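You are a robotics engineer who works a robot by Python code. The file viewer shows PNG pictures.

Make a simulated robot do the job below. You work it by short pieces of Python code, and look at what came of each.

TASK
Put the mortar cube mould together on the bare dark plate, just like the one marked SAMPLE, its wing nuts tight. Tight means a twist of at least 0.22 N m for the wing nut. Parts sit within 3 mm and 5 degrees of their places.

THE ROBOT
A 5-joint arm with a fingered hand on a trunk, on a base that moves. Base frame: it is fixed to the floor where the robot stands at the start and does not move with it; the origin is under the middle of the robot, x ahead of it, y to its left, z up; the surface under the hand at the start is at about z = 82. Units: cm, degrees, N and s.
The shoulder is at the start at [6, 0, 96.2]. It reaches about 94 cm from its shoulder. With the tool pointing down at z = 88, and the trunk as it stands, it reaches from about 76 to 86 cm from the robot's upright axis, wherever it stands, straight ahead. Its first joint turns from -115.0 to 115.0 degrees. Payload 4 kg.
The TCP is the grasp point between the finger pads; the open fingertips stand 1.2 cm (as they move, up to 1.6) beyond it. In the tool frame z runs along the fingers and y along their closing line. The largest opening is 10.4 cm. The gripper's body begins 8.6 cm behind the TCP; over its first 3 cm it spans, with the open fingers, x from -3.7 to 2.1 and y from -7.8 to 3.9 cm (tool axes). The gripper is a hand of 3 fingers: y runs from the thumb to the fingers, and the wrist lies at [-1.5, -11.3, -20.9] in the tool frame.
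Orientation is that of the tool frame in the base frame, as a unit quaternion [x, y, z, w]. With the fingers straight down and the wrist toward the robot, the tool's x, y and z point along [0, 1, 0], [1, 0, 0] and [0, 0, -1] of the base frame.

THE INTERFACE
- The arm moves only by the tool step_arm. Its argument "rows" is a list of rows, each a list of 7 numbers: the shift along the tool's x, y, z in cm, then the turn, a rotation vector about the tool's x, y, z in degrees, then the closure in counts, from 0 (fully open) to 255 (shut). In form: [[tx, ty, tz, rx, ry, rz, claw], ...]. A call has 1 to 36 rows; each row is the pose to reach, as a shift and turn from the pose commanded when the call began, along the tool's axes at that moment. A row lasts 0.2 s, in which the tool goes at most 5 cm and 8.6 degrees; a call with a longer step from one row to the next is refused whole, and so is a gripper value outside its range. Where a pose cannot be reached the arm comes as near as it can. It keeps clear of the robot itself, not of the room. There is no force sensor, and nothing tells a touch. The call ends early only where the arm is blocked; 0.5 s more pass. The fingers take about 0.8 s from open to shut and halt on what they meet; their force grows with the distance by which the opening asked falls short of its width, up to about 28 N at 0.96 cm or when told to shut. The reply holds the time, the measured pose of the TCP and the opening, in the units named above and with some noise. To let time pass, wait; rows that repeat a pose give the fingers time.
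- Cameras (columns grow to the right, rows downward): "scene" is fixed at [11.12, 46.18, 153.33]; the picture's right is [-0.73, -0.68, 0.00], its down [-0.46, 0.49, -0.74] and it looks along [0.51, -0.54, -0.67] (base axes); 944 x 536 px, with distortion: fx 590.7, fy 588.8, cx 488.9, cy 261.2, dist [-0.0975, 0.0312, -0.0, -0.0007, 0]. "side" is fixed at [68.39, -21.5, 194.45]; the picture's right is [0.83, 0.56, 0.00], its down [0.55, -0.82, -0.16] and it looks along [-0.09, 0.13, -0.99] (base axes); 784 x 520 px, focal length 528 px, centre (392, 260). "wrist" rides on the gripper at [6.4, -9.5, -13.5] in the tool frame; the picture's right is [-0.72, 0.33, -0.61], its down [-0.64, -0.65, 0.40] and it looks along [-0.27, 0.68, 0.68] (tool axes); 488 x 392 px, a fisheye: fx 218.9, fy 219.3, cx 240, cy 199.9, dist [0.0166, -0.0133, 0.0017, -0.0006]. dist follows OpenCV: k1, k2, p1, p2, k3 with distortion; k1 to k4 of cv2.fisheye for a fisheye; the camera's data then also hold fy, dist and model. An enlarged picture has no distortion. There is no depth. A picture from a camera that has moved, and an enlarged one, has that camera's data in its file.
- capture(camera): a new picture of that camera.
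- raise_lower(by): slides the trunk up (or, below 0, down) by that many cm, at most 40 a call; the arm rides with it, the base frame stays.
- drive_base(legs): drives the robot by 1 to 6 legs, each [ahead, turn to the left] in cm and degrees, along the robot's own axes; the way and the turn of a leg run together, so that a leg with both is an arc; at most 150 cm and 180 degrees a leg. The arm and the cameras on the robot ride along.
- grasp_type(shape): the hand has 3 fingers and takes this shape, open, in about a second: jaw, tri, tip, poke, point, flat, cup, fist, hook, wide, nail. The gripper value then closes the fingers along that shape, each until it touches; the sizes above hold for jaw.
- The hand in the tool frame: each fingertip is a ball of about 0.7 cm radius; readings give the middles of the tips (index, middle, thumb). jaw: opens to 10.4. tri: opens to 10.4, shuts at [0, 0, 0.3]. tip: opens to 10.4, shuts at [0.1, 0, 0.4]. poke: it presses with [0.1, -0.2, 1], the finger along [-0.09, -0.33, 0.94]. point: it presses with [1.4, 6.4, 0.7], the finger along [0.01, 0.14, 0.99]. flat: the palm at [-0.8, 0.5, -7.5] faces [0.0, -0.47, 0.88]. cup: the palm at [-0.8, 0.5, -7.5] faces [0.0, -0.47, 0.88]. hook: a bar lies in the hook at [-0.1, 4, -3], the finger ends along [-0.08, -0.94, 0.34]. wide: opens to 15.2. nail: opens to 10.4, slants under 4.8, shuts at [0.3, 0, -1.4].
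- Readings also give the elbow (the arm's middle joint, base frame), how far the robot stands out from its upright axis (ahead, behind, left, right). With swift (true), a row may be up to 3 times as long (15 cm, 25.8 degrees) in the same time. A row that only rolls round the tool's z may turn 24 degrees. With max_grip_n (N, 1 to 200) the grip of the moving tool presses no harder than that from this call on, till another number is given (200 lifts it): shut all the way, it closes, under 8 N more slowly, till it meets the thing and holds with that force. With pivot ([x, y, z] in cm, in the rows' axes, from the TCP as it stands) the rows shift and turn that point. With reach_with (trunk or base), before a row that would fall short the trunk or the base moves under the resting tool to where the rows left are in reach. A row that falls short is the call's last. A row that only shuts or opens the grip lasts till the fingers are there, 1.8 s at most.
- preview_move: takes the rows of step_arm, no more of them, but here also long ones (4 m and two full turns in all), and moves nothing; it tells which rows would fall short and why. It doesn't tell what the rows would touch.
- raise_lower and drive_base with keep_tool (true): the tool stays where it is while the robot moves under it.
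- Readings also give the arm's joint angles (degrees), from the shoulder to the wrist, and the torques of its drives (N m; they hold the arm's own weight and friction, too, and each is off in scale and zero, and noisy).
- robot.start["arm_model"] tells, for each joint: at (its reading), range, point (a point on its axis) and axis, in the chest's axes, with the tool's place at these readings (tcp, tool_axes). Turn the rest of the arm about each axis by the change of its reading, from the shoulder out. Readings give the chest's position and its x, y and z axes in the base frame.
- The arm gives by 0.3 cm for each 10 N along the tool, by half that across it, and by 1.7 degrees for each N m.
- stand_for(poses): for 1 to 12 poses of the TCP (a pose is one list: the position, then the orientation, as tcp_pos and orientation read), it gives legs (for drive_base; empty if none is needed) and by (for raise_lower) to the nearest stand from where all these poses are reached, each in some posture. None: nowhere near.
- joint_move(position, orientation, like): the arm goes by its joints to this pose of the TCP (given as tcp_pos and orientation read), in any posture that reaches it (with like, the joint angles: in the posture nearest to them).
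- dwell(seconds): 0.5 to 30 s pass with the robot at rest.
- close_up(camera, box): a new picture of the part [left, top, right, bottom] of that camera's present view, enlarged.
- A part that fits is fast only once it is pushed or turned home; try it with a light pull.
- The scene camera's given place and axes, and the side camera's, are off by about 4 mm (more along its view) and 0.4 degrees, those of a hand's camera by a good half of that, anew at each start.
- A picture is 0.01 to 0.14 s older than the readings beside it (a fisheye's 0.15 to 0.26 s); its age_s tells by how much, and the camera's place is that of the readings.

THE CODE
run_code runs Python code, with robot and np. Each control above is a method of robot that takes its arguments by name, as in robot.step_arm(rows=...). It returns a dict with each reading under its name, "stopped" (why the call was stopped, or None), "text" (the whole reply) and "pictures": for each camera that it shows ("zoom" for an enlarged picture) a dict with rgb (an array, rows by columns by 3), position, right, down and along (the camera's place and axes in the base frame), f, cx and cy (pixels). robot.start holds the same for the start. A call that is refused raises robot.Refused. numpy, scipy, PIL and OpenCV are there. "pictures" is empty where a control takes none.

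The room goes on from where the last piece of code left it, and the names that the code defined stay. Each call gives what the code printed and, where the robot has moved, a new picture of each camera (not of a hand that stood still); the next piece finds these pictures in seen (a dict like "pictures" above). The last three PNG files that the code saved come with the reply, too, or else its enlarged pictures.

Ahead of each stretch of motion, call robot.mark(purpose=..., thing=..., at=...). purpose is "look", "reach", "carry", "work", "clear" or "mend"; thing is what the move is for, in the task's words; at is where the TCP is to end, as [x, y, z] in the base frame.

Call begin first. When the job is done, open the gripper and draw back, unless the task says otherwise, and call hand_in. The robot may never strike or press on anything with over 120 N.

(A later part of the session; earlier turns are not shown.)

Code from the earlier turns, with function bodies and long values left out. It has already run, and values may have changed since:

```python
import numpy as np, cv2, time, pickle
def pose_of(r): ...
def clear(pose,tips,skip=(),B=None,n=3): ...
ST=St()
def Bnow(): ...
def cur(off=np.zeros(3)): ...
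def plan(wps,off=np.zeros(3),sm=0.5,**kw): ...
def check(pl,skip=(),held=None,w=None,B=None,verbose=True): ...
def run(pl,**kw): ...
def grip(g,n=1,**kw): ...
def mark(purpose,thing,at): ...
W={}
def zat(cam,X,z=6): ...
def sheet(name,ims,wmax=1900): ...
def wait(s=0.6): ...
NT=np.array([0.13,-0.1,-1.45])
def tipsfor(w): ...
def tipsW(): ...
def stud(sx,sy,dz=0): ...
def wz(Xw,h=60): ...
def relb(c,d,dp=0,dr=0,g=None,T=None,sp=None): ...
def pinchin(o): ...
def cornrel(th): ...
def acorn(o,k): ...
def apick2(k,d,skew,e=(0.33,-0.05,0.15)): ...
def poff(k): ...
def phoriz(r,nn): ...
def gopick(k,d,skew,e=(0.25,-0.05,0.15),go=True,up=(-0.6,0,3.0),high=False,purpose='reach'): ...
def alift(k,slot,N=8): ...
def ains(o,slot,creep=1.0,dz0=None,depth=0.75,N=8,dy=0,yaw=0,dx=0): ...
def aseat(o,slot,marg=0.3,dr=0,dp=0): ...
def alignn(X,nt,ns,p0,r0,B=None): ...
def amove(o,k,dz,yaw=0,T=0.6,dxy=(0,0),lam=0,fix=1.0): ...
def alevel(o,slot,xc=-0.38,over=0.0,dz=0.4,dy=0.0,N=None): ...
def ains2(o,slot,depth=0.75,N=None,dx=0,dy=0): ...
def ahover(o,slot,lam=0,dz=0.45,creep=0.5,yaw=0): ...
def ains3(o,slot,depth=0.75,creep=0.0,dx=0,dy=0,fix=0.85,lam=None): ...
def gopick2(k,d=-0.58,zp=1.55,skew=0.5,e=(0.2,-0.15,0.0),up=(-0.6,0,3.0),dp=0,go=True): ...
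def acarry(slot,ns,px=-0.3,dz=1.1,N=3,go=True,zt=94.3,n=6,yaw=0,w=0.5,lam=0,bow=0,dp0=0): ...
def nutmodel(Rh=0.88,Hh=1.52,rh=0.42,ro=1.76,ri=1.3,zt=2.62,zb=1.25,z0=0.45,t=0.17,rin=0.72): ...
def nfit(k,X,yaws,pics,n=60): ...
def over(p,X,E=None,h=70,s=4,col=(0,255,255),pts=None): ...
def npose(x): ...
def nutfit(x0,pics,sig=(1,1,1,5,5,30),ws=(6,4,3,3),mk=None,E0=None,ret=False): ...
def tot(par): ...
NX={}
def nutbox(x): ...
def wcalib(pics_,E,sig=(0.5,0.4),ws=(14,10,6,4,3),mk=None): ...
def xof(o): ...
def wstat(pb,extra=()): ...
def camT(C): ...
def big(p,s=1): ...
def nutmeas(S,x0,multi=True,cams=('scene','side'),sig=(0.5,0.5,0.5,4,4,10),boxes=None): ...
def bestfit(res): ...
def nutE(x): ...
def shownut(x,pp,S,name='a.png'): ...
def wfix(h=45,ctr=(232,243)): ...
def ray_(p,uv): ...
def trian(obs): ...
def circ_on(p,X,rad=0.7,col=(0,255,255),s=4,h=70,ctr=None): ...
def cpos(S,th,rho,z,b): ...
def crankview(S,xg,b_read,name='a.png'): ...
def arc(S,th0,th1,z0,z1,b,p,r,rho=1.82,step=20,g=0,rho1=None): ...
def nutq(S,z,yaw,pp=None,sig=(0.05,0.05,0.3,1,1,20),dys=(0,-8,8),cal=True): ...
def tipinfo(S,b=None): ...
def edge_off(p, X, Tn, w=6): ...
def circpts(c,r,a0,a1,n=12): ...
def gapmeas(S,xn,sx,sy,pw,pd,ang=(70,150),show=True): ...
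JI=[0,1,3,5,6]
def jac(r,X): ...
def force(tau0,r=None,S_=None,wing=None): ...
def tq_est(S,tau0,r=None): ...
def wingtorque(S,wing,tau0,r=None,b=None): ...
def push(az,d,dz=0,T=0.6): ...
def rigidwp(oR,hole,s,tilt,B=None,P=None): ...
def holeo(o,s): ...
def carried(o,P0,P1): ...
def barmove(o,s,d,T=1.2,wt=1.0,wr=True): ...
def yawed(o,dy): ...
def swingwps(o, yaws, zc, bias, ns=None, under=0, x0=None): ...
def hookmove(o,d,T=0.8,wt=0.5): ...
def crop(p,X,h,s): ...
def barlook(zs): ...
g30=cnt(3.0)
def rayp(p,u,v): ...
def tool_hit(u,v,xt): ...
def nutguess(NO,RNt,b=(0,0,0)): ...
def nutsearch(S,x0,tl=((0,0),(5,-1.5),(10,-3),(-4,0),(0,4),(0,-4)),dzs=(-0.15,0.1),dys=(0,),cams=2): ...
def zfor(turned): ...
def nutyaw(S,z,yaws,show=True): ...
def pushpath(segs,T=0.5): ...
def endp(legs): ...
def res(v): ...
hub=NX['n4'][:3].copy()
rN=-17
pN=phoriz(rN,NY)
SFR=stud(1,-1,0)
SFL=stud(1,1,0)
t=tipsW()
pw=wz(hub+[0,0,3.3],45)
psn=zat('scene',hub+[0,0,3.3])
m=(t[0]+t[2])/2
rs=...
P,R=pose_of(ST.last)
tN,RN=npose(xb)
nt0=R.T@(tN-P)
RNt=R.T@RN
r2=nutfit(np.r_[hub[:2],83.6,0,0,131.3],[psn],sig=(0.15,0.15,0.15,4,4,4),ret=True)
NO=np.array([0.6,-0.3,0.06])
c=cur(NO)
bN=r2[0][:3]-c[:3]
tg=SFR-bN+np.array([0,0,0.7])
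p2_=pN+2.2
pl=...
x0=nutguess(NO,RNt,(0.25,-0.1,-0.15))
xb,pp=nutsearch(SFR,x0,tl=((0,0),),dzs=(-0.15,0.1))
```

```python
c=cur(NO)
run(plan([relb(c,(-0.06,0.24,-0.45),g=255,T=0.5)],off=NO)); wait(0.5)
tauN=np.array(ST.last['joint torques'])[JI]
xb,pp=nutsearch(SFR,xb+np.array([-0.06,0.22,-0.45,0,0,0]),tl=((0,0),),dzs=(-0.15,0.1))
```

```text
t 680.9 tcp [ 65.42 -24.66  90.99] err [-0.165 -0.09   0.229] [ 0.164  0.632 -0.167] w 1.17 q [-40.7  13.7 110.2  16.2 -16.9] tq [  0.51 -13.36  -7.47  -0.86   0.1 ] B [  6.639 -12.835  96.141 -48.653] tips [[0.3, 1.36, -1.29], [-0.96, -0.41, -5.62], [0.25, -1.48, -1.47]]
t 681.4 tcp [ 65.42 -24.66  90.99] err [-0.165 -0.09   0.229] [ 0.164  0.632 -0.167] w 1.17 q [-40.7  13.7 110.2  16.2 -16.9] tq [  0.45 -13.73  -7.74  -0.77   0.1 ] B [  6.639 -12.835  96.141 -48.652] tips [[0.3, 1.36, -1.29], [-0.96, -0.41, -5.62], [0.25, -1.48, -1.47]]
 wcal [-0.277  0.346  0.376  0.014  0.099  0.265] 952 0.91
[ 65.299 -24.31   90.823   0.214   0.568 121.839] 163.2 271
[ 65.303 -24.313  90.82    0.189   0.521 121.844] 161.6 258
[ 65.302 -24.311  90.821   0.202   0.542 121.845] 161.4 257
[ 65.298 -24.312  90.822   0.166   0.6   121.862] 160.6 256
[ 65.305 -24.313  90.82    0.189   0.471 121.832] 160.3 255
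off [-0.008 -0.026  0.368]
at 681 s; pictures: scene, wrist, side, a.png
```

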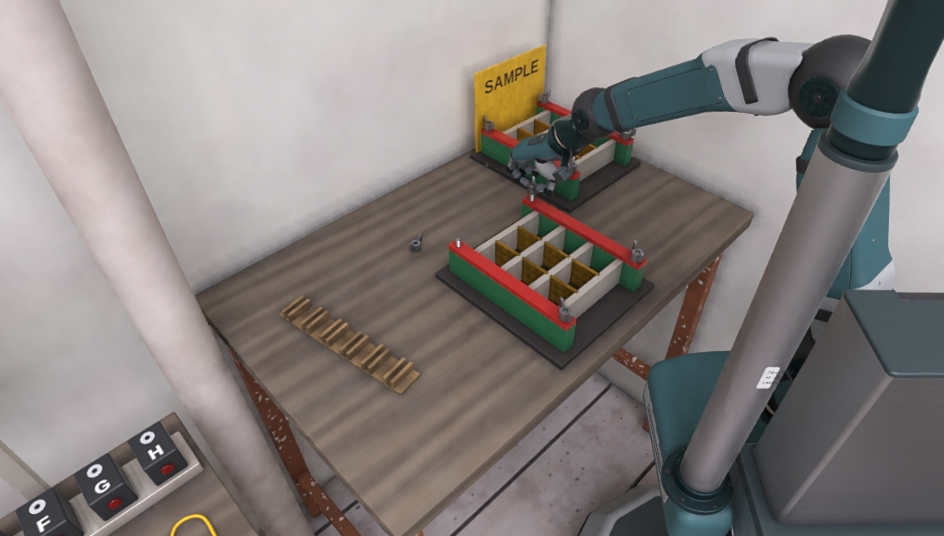

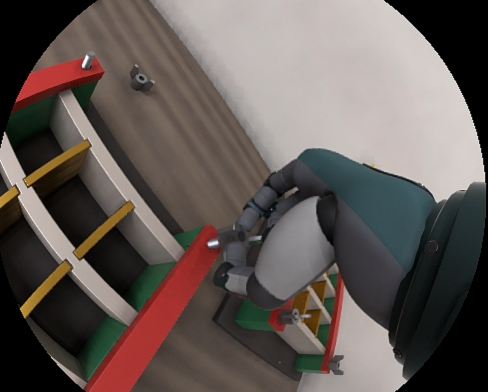

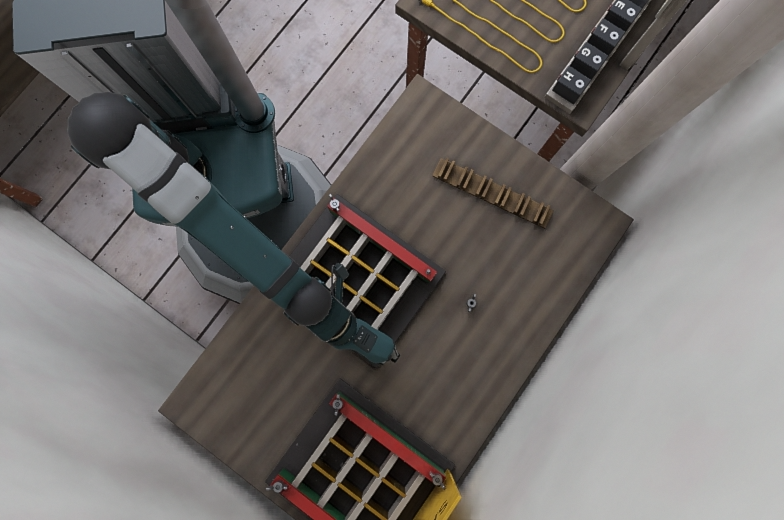

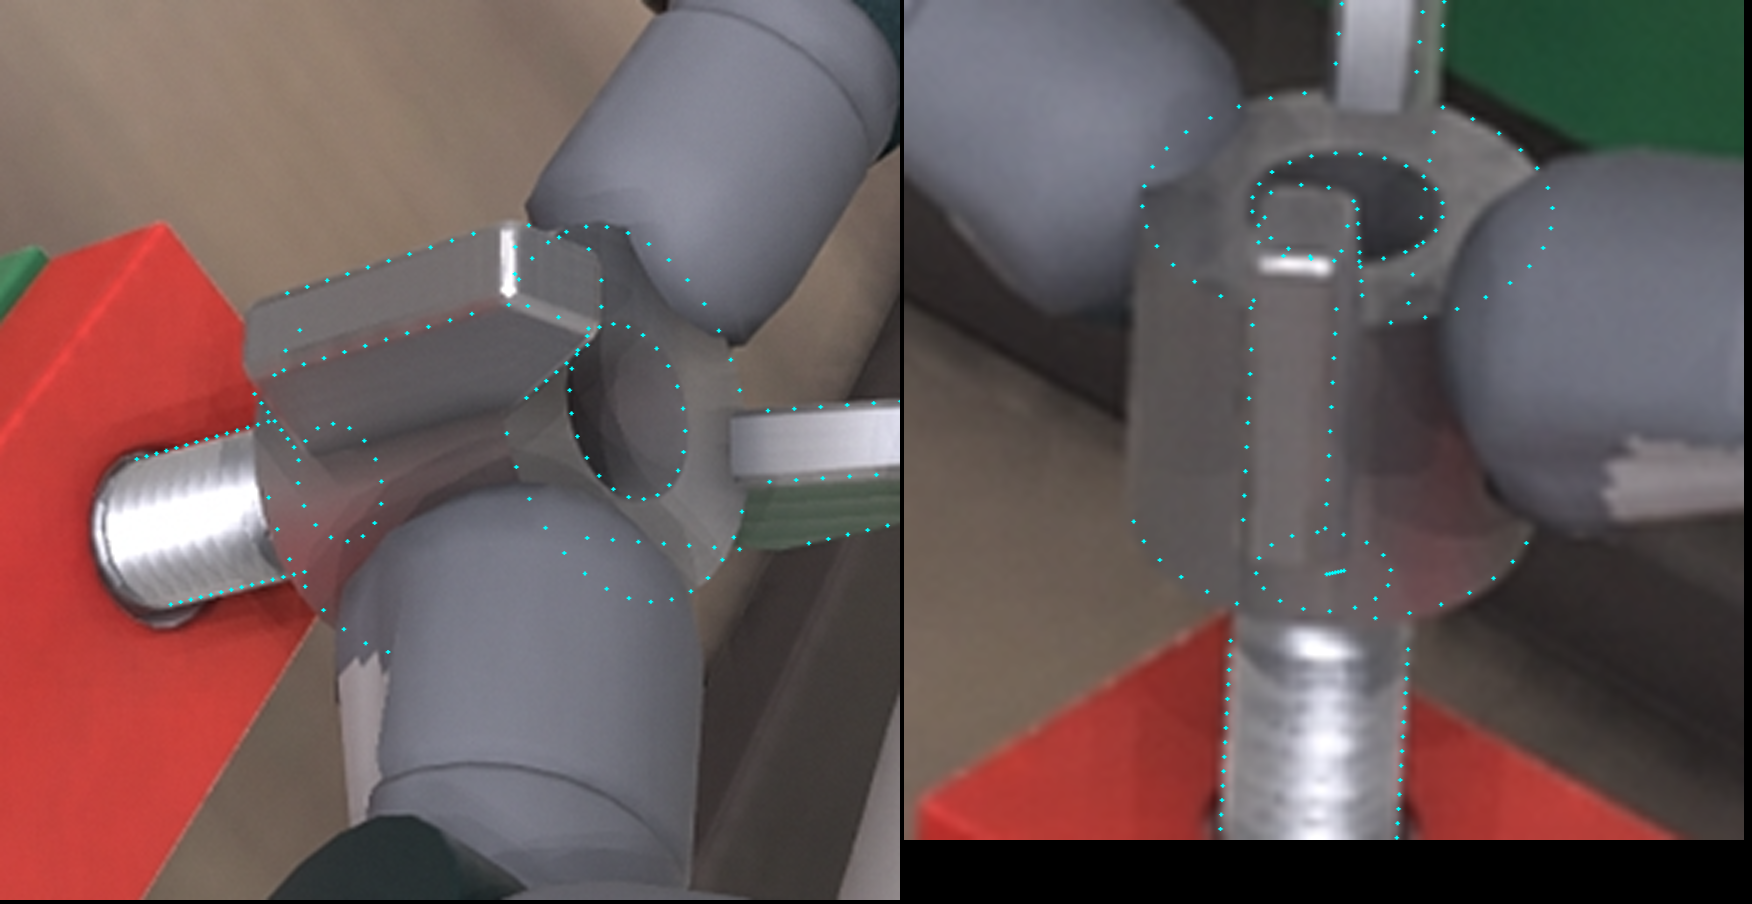

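```python
c=cur(NO)
run(plan([relb(c,(0.0,0.02,-1.3),g=255,T=1.0)],off=NO)); wait(0.5)
print(force(tauN))
xb,pp=nutsearch(SFR,np.r_[SFR[:2],89.58,0,0,122])
```

```text
t 683.3 tcp [ 65.46 -24.64  89.82] err [-0.125 -0.09   0.359] [ 0.166  0.462 -0.249] w 1.17 q [-40.8  14.8 111.1  14.1 -16.8] tq [ -0.55 -12.34  -6.71  -0.57   0.15] B [  6.638 -12.836  96.142 -48.653] tips [[0.3, 1.36, -1.29], [-0.96, -0.41, -5.62], [0.25, -1.44, -1.47]]
t 683.8 tcp [ 65.46 -24.64  89.82] err [-0.125 -0.09   0.359] [ 0.166  0.462 -0.249] w 1.18 q [-40.8  14.8 111.2  14.1 -16.8] tq [ -1.13 -12.43  -6.55  -0.59   0.2 ] B [  6.636 -12.838  96.142 -48.654] tips [[0.3, 1.36, -1.29], [-0.98, -0.32, -5.71], [0.25, -1.59, -1.49]]
F [ 1.5  3.  -3.2] res [ 0.18 -0.43  0.2  -0.03  0.05]
[ 1.514  2.955 -3.16 ]
 wcal [-0.257  0.273  0.312  0.012  0.022  0.253] 877 0.91
[ 65.343 -24.326  89.529   0.236  -0.502 121.465] 171.6 266
[ 65.342 -24.327  89.529   0.201  -0.461 121.468] 170.9 266
[ 65.339 -24.329  89.527   0.16   -0.358 121.474] 170.3 257
[ 65.339 -24.326  89.529   0.182  -0.411 121.484] 170.2 258
[ 65.342 -24.326  89.529   0.201  -0.48  121.477] 170.1 263
off [ 0.035 -0.042 -0.926]
at 684 s; pictures: scene, wrist, side, a.png
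```

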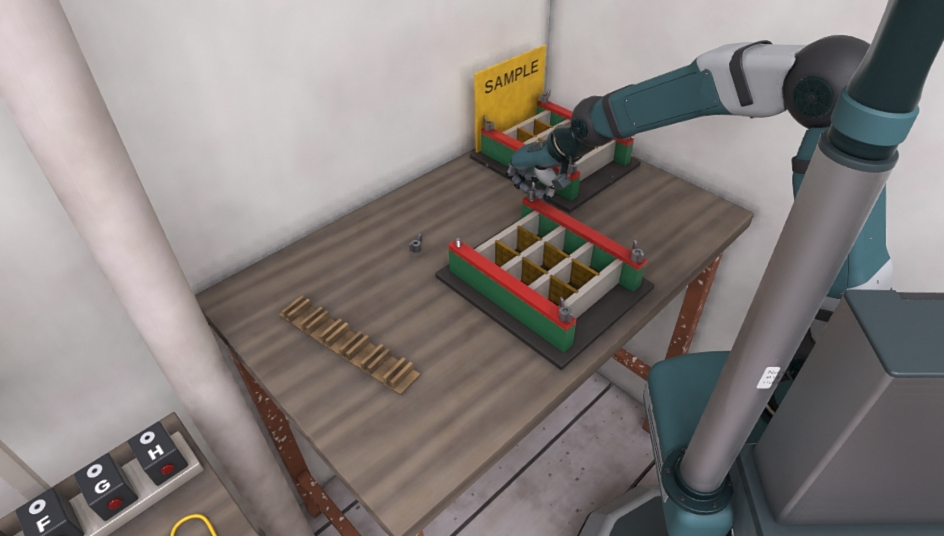

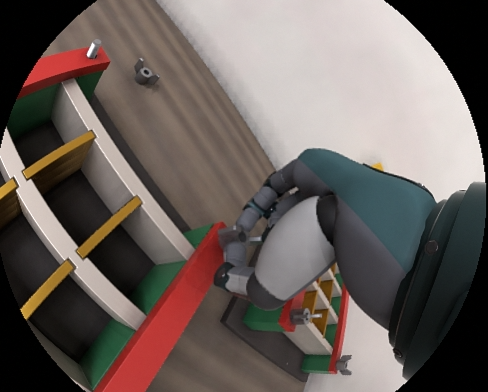

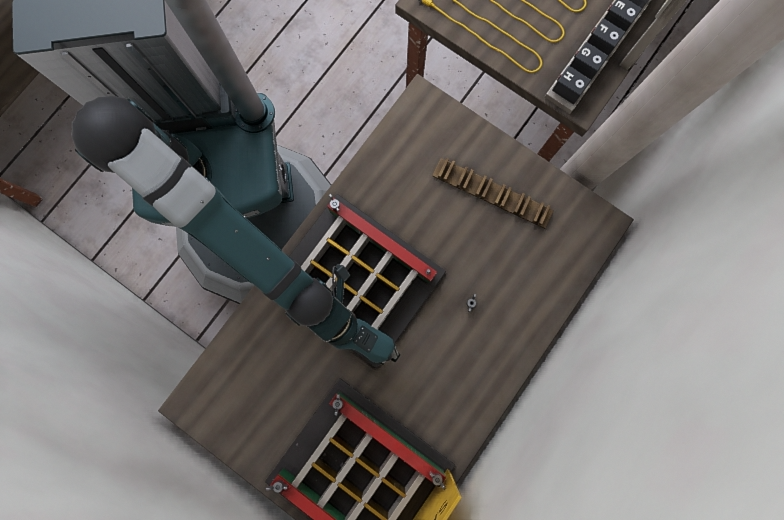

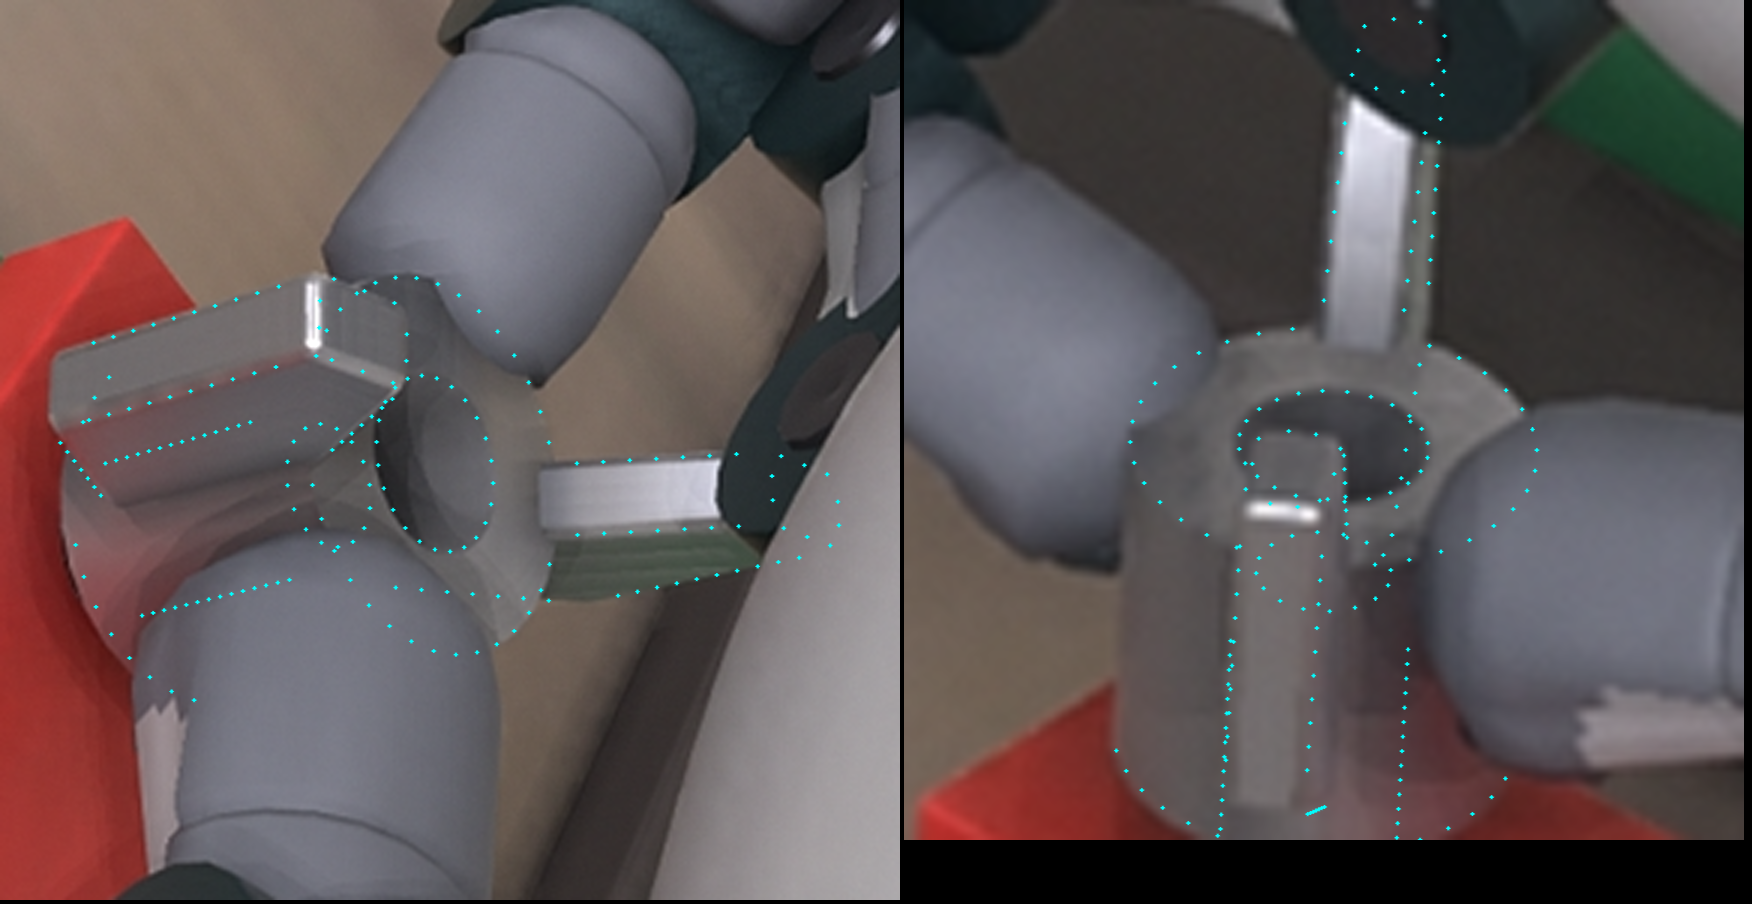

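```python
xFR=xb.copy()
c=cur(NO); bC_FR=np.r_[SFR[:2],89.55]-c[:3]; print('bias at FR (incl. preload)',bC_FR)
W['nFR']=(SFR+np.array([0,0,0.4]),np.eye(3),np.array([1.9,1.9,1.3]))
hub=NX['n3'][:3].copy(); hub[2]=81.85
tgt=hub+np.array([0.11,-0.11,0])
c=cur(NT)
g0=ST.g; ST.g=g30
wA=[[c[0],c[1],c[2]+3.4,c[3],rN,g30,0.7]]
wB=[[c[0]+4,c[1]+5,95.2,pN+1,rN,g30,1],[tgt[0],tgt[1]-1,91.5,pN,rN,g30,1],[tgt[0],tgt[1],86.5,pN,rN,g30,0.7],[tgt[0],tgt[1],83.18,pN,rN,g30,0.4]]
pl=plan(wA+wB,off=NT); ST.g=g0
for (ps_,g) in pl: print((ps_[0]+ps_[1]@NT).round(2), clear(ps_,tipsfor(3.0),skip=('table','n3'),B=Bnow(),n=2))
```

```text
bias at FR (incl. preload) [ 0.071 -0.28   0.273]
[ 65.39 -24.16  91.36] [(-0.55, 'nFR'), (1.15, 'sFR')]
[ 65.55 -23.97  92.64] [(-0.32, 'nFR'), (1.88, 'sFR')]
[ 66.45 -22.84  94.06] [(1.11, 'nFR'), (2.95, 'sFR')]
[ 68.11 -20.7   94.78] [(2.17, 'nFR'), (4.42, 'sFR')]
[ 70.04 -18.01  94.67] [(3.93, 'nFR'), (6.2, 'sFR')]
[ 71.83 -15.25  94.06] [(5.79, 'nFR'), (6.83, 'WB')]
[ 73.56 -12.47  93.25] [(7.13, 'WB'), (7.67, 'R1')]
[75.28 -9.69 92.43] [(6.0, 'R1'), (6.3, 'sFL')]
[76.58 -7.49 91.24] [(5.25, 'R1'), (5.8, 'sFL')]
[77.22 -6.17 89.47] [(4.85, 'R1'), (5.23, 'sFL')]
[77.29 -5.7  87.4 ] [(3.96, 'R1'), (4.59, 'sFL')]
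[77.29 -5.5  85.63] [(3.46, 'R1'), (3.82, 'G1')]
[77.29 -5.46 84.28] [(3.43, 'R1'), (3.58, 'G1')]
[77.29 -5.46 83.47] [(3.48, 'R1'), (3.5, 'plate')]
[77.29 -5.46 83.18] [(3.39, 'plate'), (3.53, 'R1')]
at 684 s; pictures: none, as the robot has not moved
```

```python
mark('clear','wing nut on the far right stud',[c[0],c[1],c[2]+2])
grip(g30,1)
mark('reach','wing nut',[hub[0],hub[1],81.8])
pl=plan(wA+wB[:3]+[[tgt[0],tgt[1],83.22,pN,rN,g30,0.35]],off=NT)
run(pl)
t=tipsW(); print(t, (t[0]+t[2])/2)
pw=wz(hub+[0,0,1.5],45)
rs=[nutfit(np.r_[hub[0]-0.3+dx,hub[1]+dy,81.95,0,0,103.5],[pw],sig=(1,1,0.15,1,1,3),ret=True) for dx in (-0.2,0,0.2) for dy in (-0.2,0,0.2)]
rs.sort(key=lambda r:-r[1])
for r_ in rs[:3]: print(r_)
ps=[zat('scene',hub+[0,0,1.5])]
pf=[zat('scene',SFR),zat('side',SFR)]
print(nutfit(np.r_[SFR[:2],89.55,0,0,121.5],pf,sig=(0.05,0.05,0.2,2,2,8),ret=True))
sheet('a.png',[np.array(big(pw,2)),ps[0]['rgb']])
```

```text
t 684.8 tcp [ 65.45 -24.52  89.65] err [-0.135  0.03   0.189] [ 0.154  0.638 -0.103] w 3.1 q [-40.7  14.9 111.2  14.1 -16.8] tq [  0.46 -13.66  -7.56  -0.73   0.05] B [  6.636 -12.837  96.141 -48.652] tips [[0.2, 2.12, -1.35], [-0.97, -0.34, -5.01], [0.24, -2.31, -1.46]]
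t 688.9 tcp [77.52 -5.79 81.97] err [-0.017 -0.006  0.153] [ 0.034  0.62  -0.17 ] w 3.09 q [-58.   40.6  83.1  18.7 -16.8] tq [  0.58 -19.96  -7.95  -0.59   0.07] B [  6.637 -12.837  96.141 -48.652] tips [[0.22, 2.3, -1.33], [-0.87, -0.41, -4.74], [0.24, -2.31, -1.46]]
[[79.477 -4.478 83.218]
 [77.193 -5.95  86.793]
 [75.212 -6.225 83.387]] [77.344 -5.352 83.303]
(array([ 77.018,  -5.546,  82.163,   1.209,  -0.546, 104.615]), np.float64(100.29519861760897), 132)
(array([ 77.018,  -5.555,  82.165,   0.639,  -0.683, 104.192]), np.float64(96.13434792082656), 133)
(array([77.636, -5.912, 81.168, -1.225, -1.766, 96.591]), np.float64(46.716769066421676), 88)
(array([ 65.303, -24.274,  89.575,  -0.178,  -0.481, 121.756]), np.float64(161.64549935838298), 244)
at 689 s; pictures: scene, wrist, side, a.png
```

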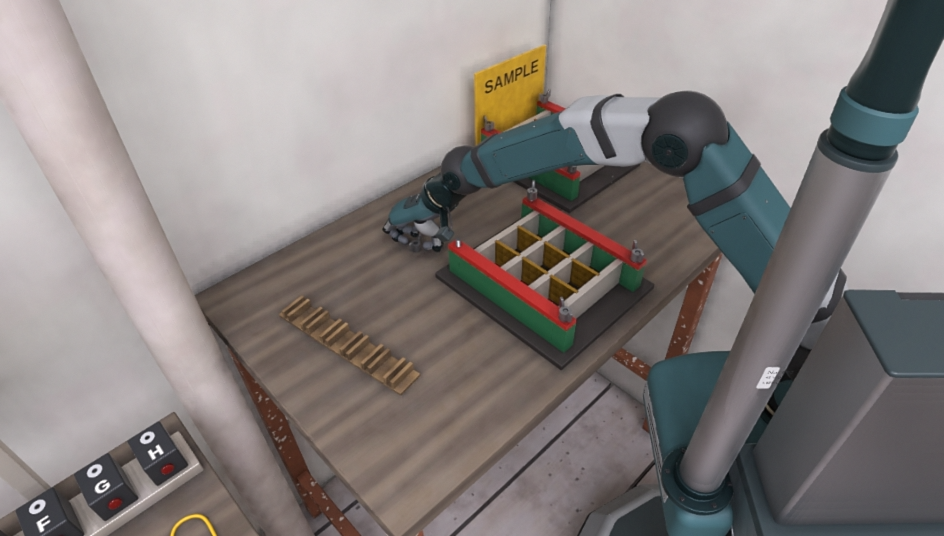

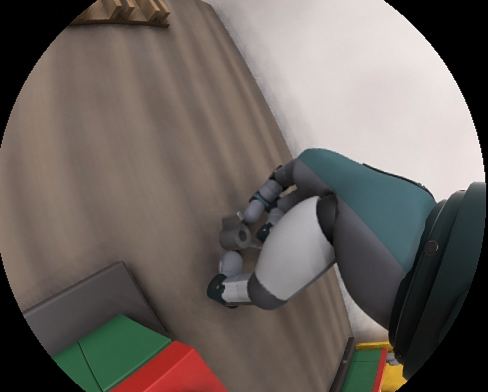

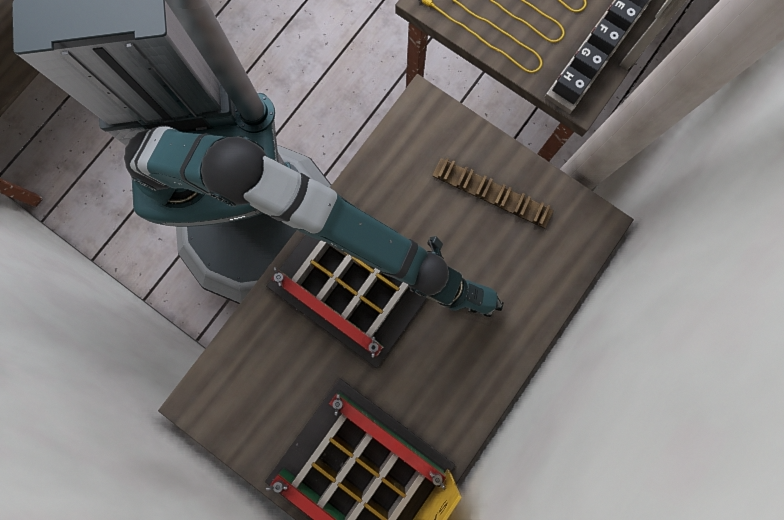

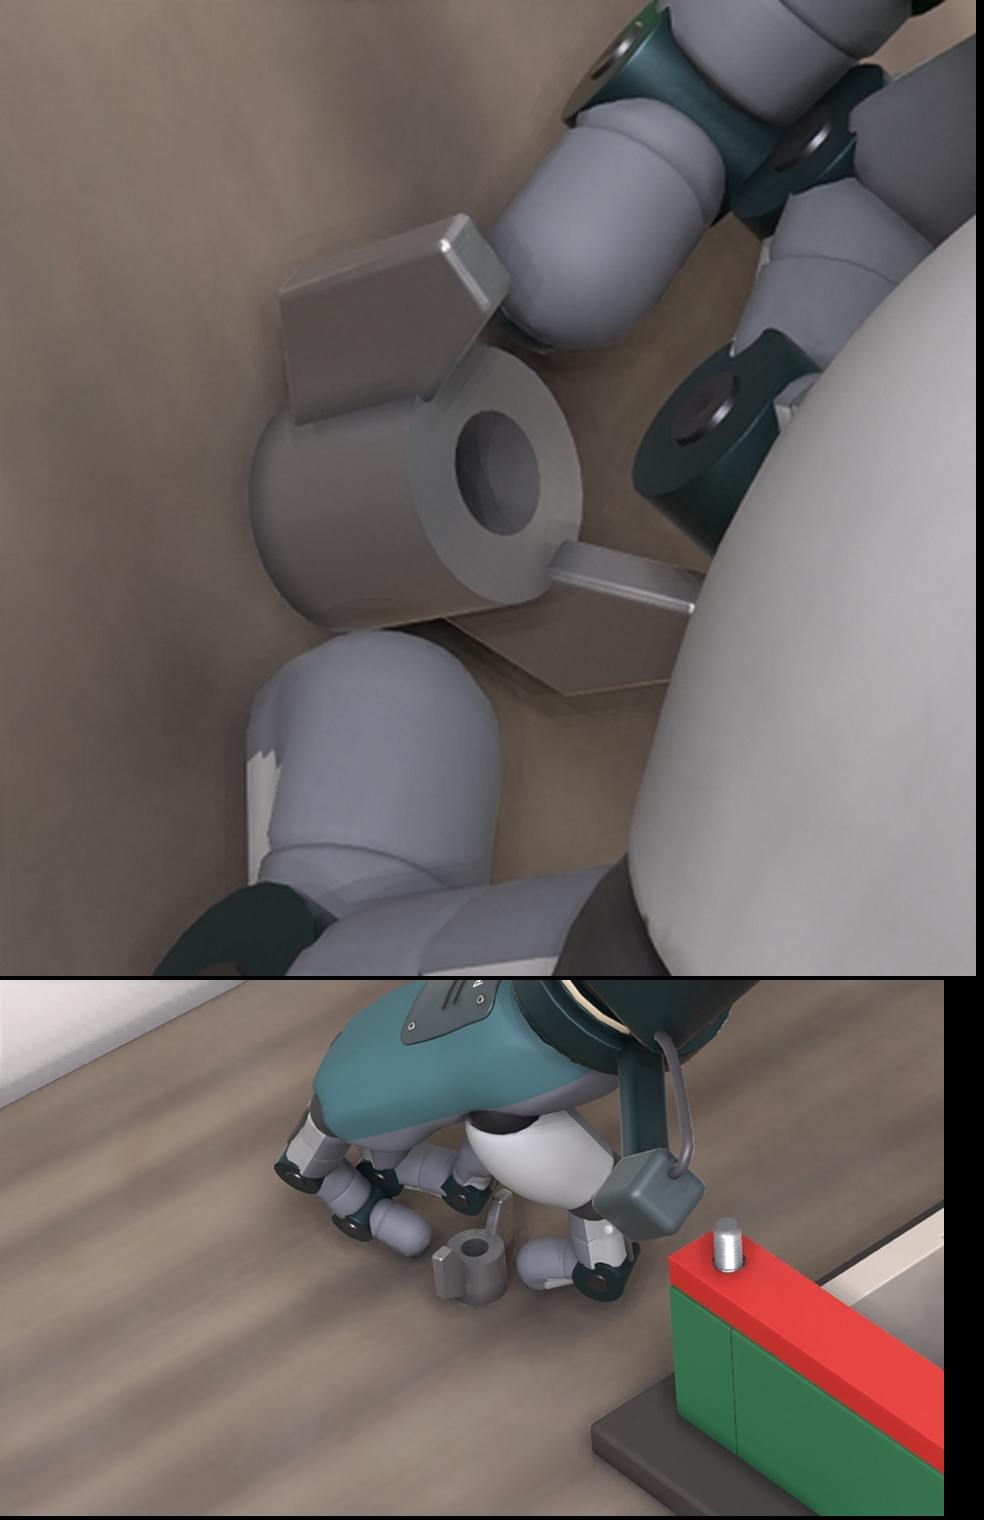

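```python
grip(255,1,max_grip_n=5)
w=ST.last['grip_width']
if 0.9<w<1.5:
    mark('carry','wing nut onto the far left stud',[SFL[0],SFL[1],89.5])
    c=cur(NT)
    run(plan([relb(c,(0,0,1.8),g=255,T=0.6)],off=NT))
    W.pop('n3')
    t=tipsW(); m=(t[0]+t[2])/2; print(m)
    pw=wz(hub+[0,0,3.3],45); psn=zat('scene',hub+[0,0,3.3])
    rs=[nutfit(np.r_[m[0]+dx,m[1]+dy,m[2]-1.3+dz,0,0,104],[pw],sig=(0.15,0.15,0.15,4,4,4),ret=True) for dx in (-0.3,-0.1,0.1) for dy in (-0.15,0.05,0.25) for dz in (0,-0.2)]
    rs.sort(key=lambda r:-r[1])
    for r_ in rs[:3]: print(r_)
    xb=rs[0][0]
    P,R=pose_of(ST.last); tN,RN=npose(xb); nt0=R.T@(tN-P); print(nt0); RNt=R.T@RN
    r2=max([nutfit(np.r_[hub[:2],z,0,0,104],[psn],sig=(0.1,0.1,0.15,4,4,4),ret=True) for z in (83.45,83.6,83.75)],key=lambda r:r[1]); print(r2)
    shownut(xb,[pw],hub+[0,0,2.8],'a.png')
```

```text
t 690.6 tcp [77.5  -5.79 81.97] err [-0.037 -0.006  0.153] [ 0.034  0.62  -0.17 ] w 1.24 q [-58.   40.6  83.1  18.6 -16.8] tq [  0.36 -20.65  -7.67  -0.71   0.1 ] B [  6.638 -12.836  96.141 -48.652] tips [[0.31, 1.33, -1.41], [-0.91, -0.25, -5.16], [0.29, -1.59, -1.43]]
t 692.2 tcp [77.31 -5.79 83.78] err [-0.227 -0.006  0.163] [-0.028  0.525 -0.164] w 1.22 q [-58.   38.9  82.7  20.7 -16.9] tq [  0.37 -20.36  -7.6   -0.65   0.1 ] B [  6.638 -12.836  96.141 -48.652] tips [[0.31, 1.33, -1.41], [-0.85, -0.36, -5.64], [0.29, -1.59, -1.43]]
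[76.989 -5.331 85.125]
(array([ 76.746,  -5.439,  84.03 ,   1.233,  -1.189, 101.827]), np.float64(91.65279811024185), 126)
(array([ 76.74 ,  -5.436,  84.036,   1.263,  -1.125, 101.791]), np.float64(91.30826713186558), 126)
(array([ 76.744,  -5.438,  84.032,   1.217,  -1.161, 101.77 ]), np.float64(91.3028252599445), 126)
[ 0.489 -0.386 -0.339]
(array([77.077, -5.308, 83.71 , -0.768, -0.804, 99.843]), np.float64(102.83841139217631), 131)
at 692 s; pictures: scene, wrist, side, a.png
```

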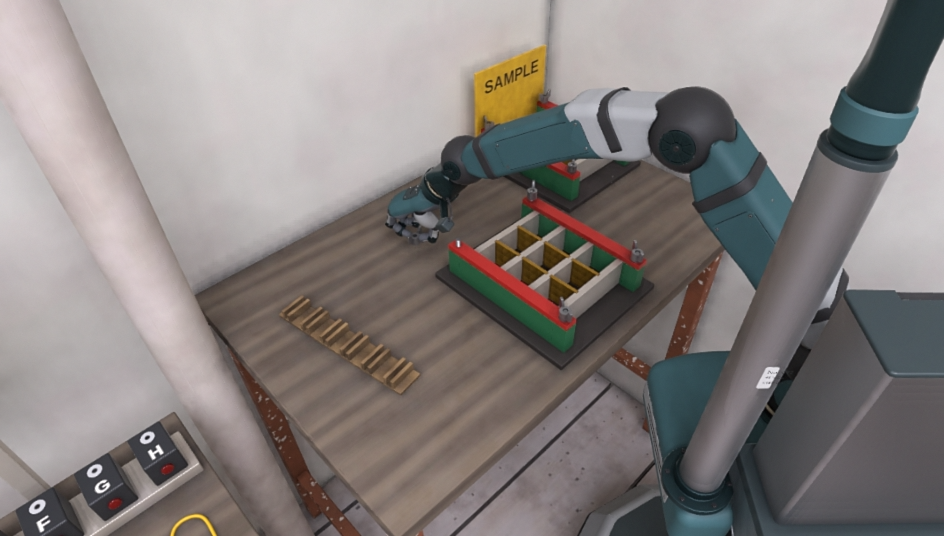

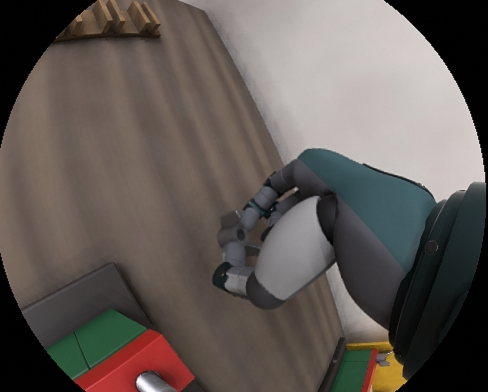

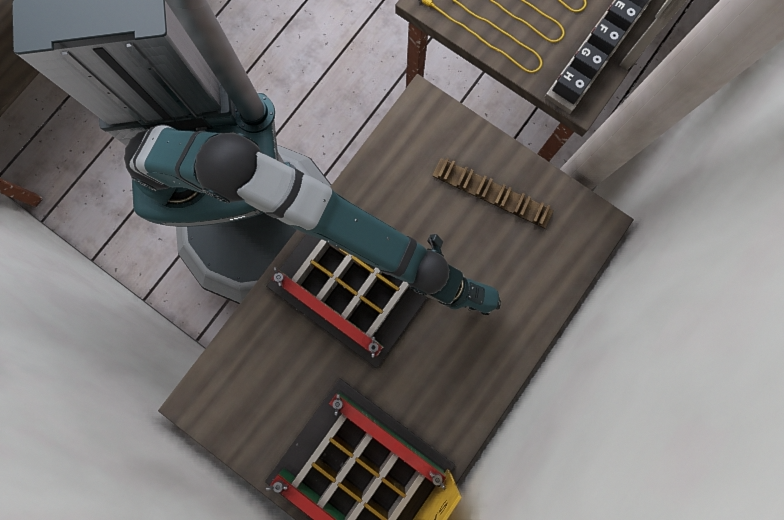

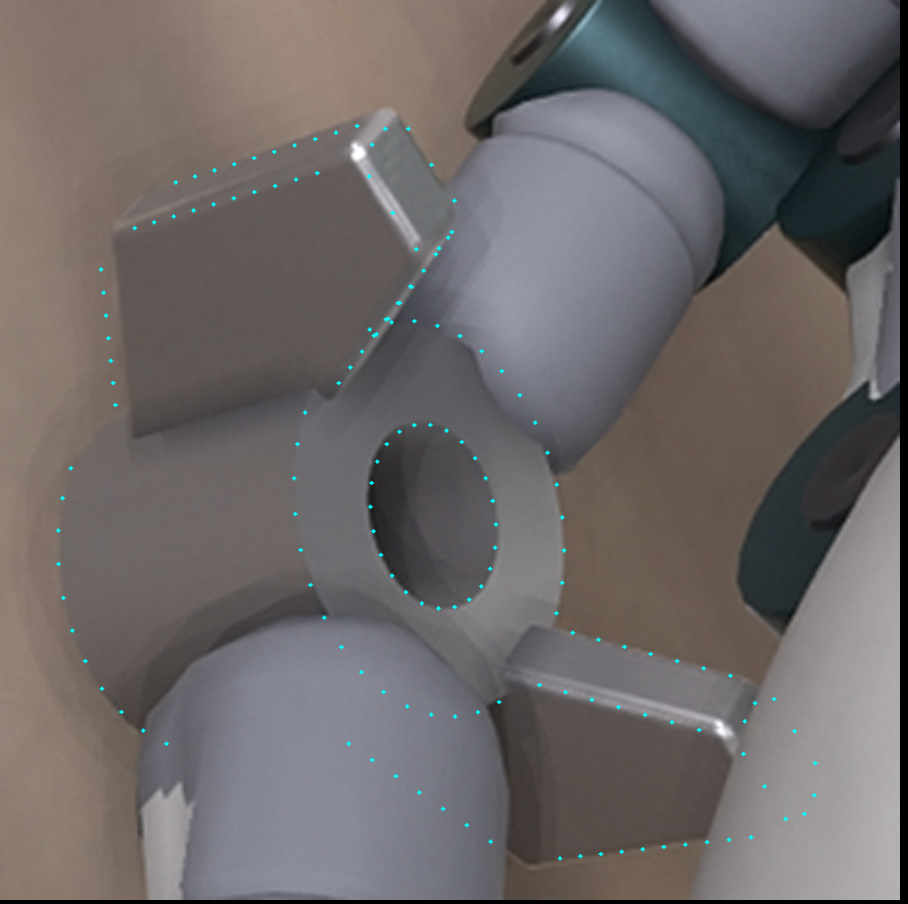

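```python
NO=np.array([0.52,-0.3,-0.15])
c=cur(NO); bN=np.array([77.09,-5.32,83.68])-c[:3]; print(c,bN)
tg=SFL-bN+np.array([0,0,0.55])
p2_=pN-0.8
pl=plan([[c[0]-0.2,c[1],88.8,pN,rN,255,0.8],[c[0]-4,c[1]-0.1,92.3,p2_,rN,255,0.8],[tg[0]+0.8,tg[1],92.2,p2_,rN,255,0.8],[tg[0],tg[1],tg[2],p2_,rN,255,0.5]],off=NO)
for (ps_,g) in pl: print((ps_[0]+ps_[1]@NO).round(2), clear(ps_,tipsfor(1.2),skip=('table',),B=Bnow(),n=2))
```

```text
[ 77.05   -5.405  83.671  38.236 -17.001] [0.04  0.085 0.009]
[77.03 -5.41 84.21] [(3.93, 'R1'), (4.21, 'G1')]
[76.97 -5.41 85.7 ] [(4.13, 'R1'), (4.67, 'G1')]
[76.53 -5.41 87.9 ] [(4.83, 'R1'), (4.99, 'sFL')]
[75.42 -5.44 89.95] [(4.78, 'R1'), (5.08, 'sFL')]
[73.58 -5.5  91.4 ] [(4.17, 'sFL'), (4.45, 'R1')]
[71.36 -5.6  92.13] [(3.3, 'sFL'), (4.3, 'R1')]
[68.98 -5.72 92.18] [(2.72, 'sFL'), (3.84, 'R1')]
[67.14 -5.8  91.74] [(1.93, 'sFL'), (3.37, 'R1')]
[66.22 -5.83 91.27] [(1.5, 'sFL'), (2.84, 'R1')]
[66.03 -5.83 91.  ] [(1.28, 'sFL'), (2.56, 'R1')]
at 692 s; pictures: none, as the robot has not moved
```

```python
run(pl); wait(0.5)
tauN=np.array(ST.last['joint torques'])[JI]
x0=nutguess(NO,RNt,(0.2,0.0,-0.15)); print(x0)
xb,pp=nutsearch(SFL,x0,tl=((0,0),),dzs=(-0.15,0.1))
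```

```text
t 694.6 tcp [66.37 -6.38 91.29] err [-0.153 -0.182  0.353] [ 0.15   0.197 -0.268] w 1.22 q [-59.4  17.  104.3  21.6 -16.7] tq [  0.31 -14.23  -8.23  -0.64   0.14] B [  6.638 -12.836  96.141 -48.651] tips [[0.31, 1.33, -1.41], [-0.85, -0.36, -5.64], [0.29, -1.59, -1.43]]
t 695.1 tcp [66.37 -6.37 91.28] err [-0.153 -0.172  0.343] [ 0.022  0.403 -0.449] w 1.22 q [-59.4  17.  104.2  21.7 -16.7] tq [  0.38 -14.28  -8.03  -0.71   0.09] B [  6.638 -12.835  96.141 -48.651] tips [[0.31, 1.33, -1.41], [-0.85, -0.36, -5.64], [0.29, -1.59, -1.43]]
[ 66.079  -5.999  91.193   1.173  -0.499 102.95 ]
 wcal [ 0.122  0.414  0.29   0.404 -0.75  -0.066] 468 0.83
[ 65.84   -5.496  91.367  -0.584  -0.383 100.646] 163.0 261
[ 65.831  -5.495  91.365  -0.532  -0.067 100.605] 161.8 256
[66.162 -5.816 91.026 -0.989 -0.415 99.783] 130.4 239
[ 65.863  -5.733  91.222   3.764  -0.128 106.757] 93.1 196
[ 66.19   -5.761  90.971   4.749  -1.002 106.868] 89.2 194
off [-0.228  0.25   0.912]
at 695 s; pictures: scene, wrist, side, a.png
```

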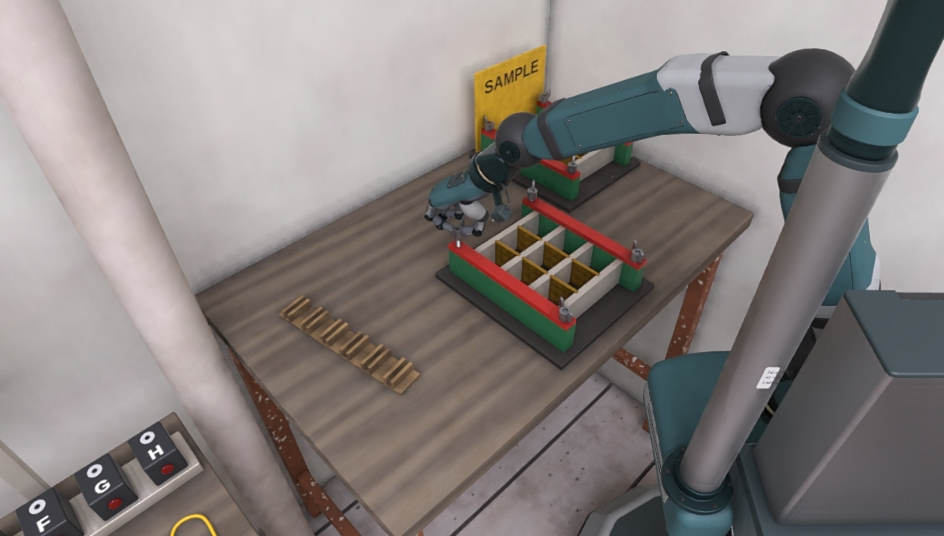

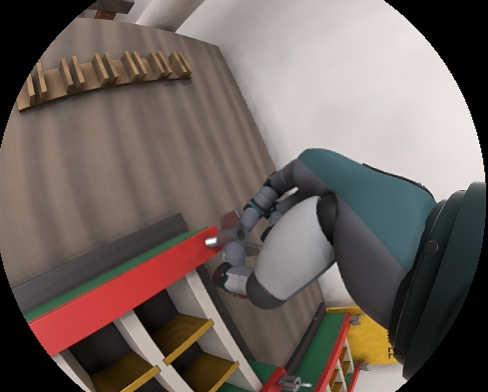

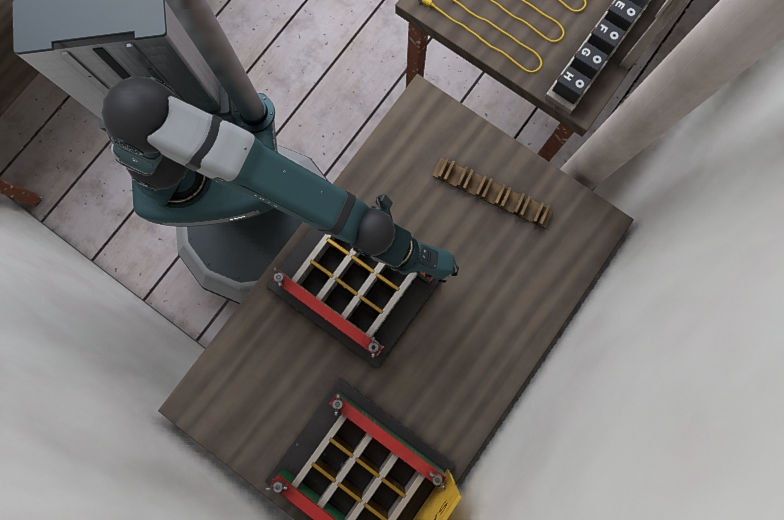

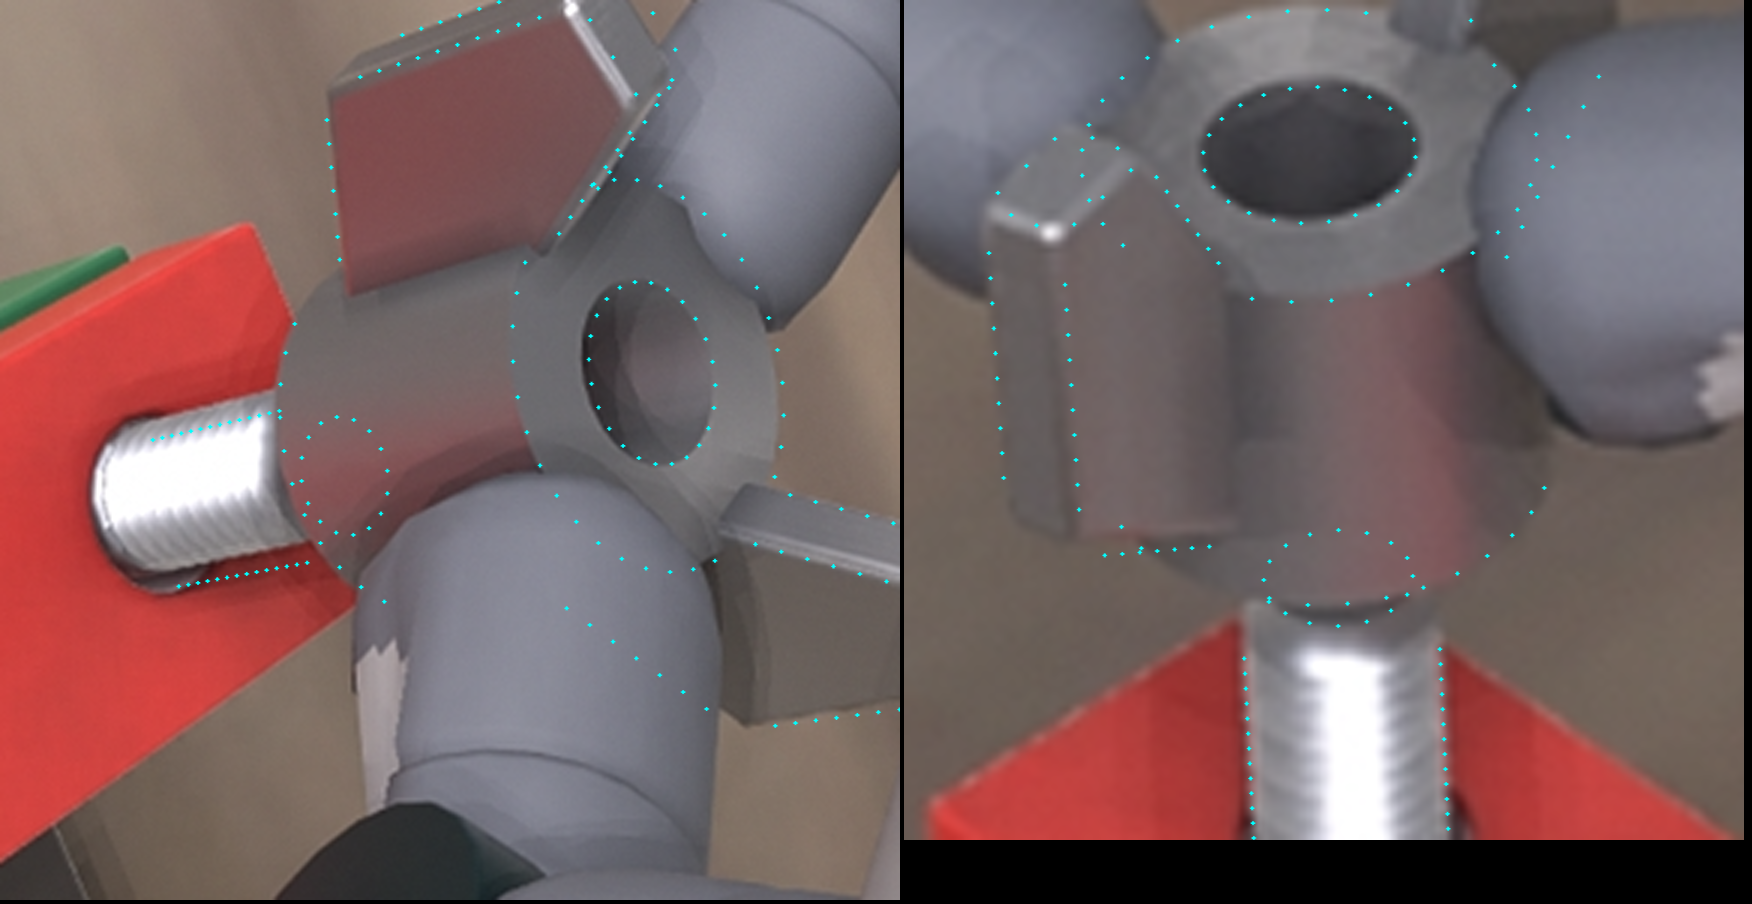

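```python
BXF=((20,215,170,365),(120,190,270,340),(60,250,200,390),(170,250,310,390))
def nutsearch2(S,x0,boxes,tl=((0,0),),dzs=(-0.15,0.1),cams=2):
    res,pp=nutmeas(S,x0,boxes=boxes)
    rs=list(res)
    for tx,ty in tl:
        for dz in dzs:
            rs.append(nutfit(np.array([S[0],S[1],x0[2]+dz,tx,ty,x0[5]]),pp[:cams],sig=(0.15,0.15,0.3,8,8,10),ret=True))
    rs.sort(key=lambda r:-r[1])
    for r_ in rs[:5]: print(np.round(r_[0],3),round(r_[1],1),r_[2])
    xb=rs[0][0]; print('off',(xb[:3]-S).round(3))
    shownut(xb,pp[:cams],S,'a.png')
    return xb,pp
xb,pp=nutsearch2(SFL,np.r_[SFL[:2],91.1,-0.5,-0.3,100.6],BXF)
```

```text
wcal [ 0.016  0.421  0.307  0.364 -0.399  0.073] 1608 0.88
[ 65.923  -5.563  91.287  -0.402  -0.581 100.49 ] 173.3 270
[ 65.913  -5.563  91.284  -0.39   -0.255 100.454] 173.2 270
[ 65.963  -5.581  91.234   0.047  -0.237 100.893] 166.3 285
[ 65.961  -5.584  91.234  -0.046  -0.171 100.877] 165.4 284
[ 65.96   -5.578  91.233   0.121  -0.16  100.89 ] 165.0 285
off [-0.145  0.183  0.832]
at 695 s; pictures: a.png
```

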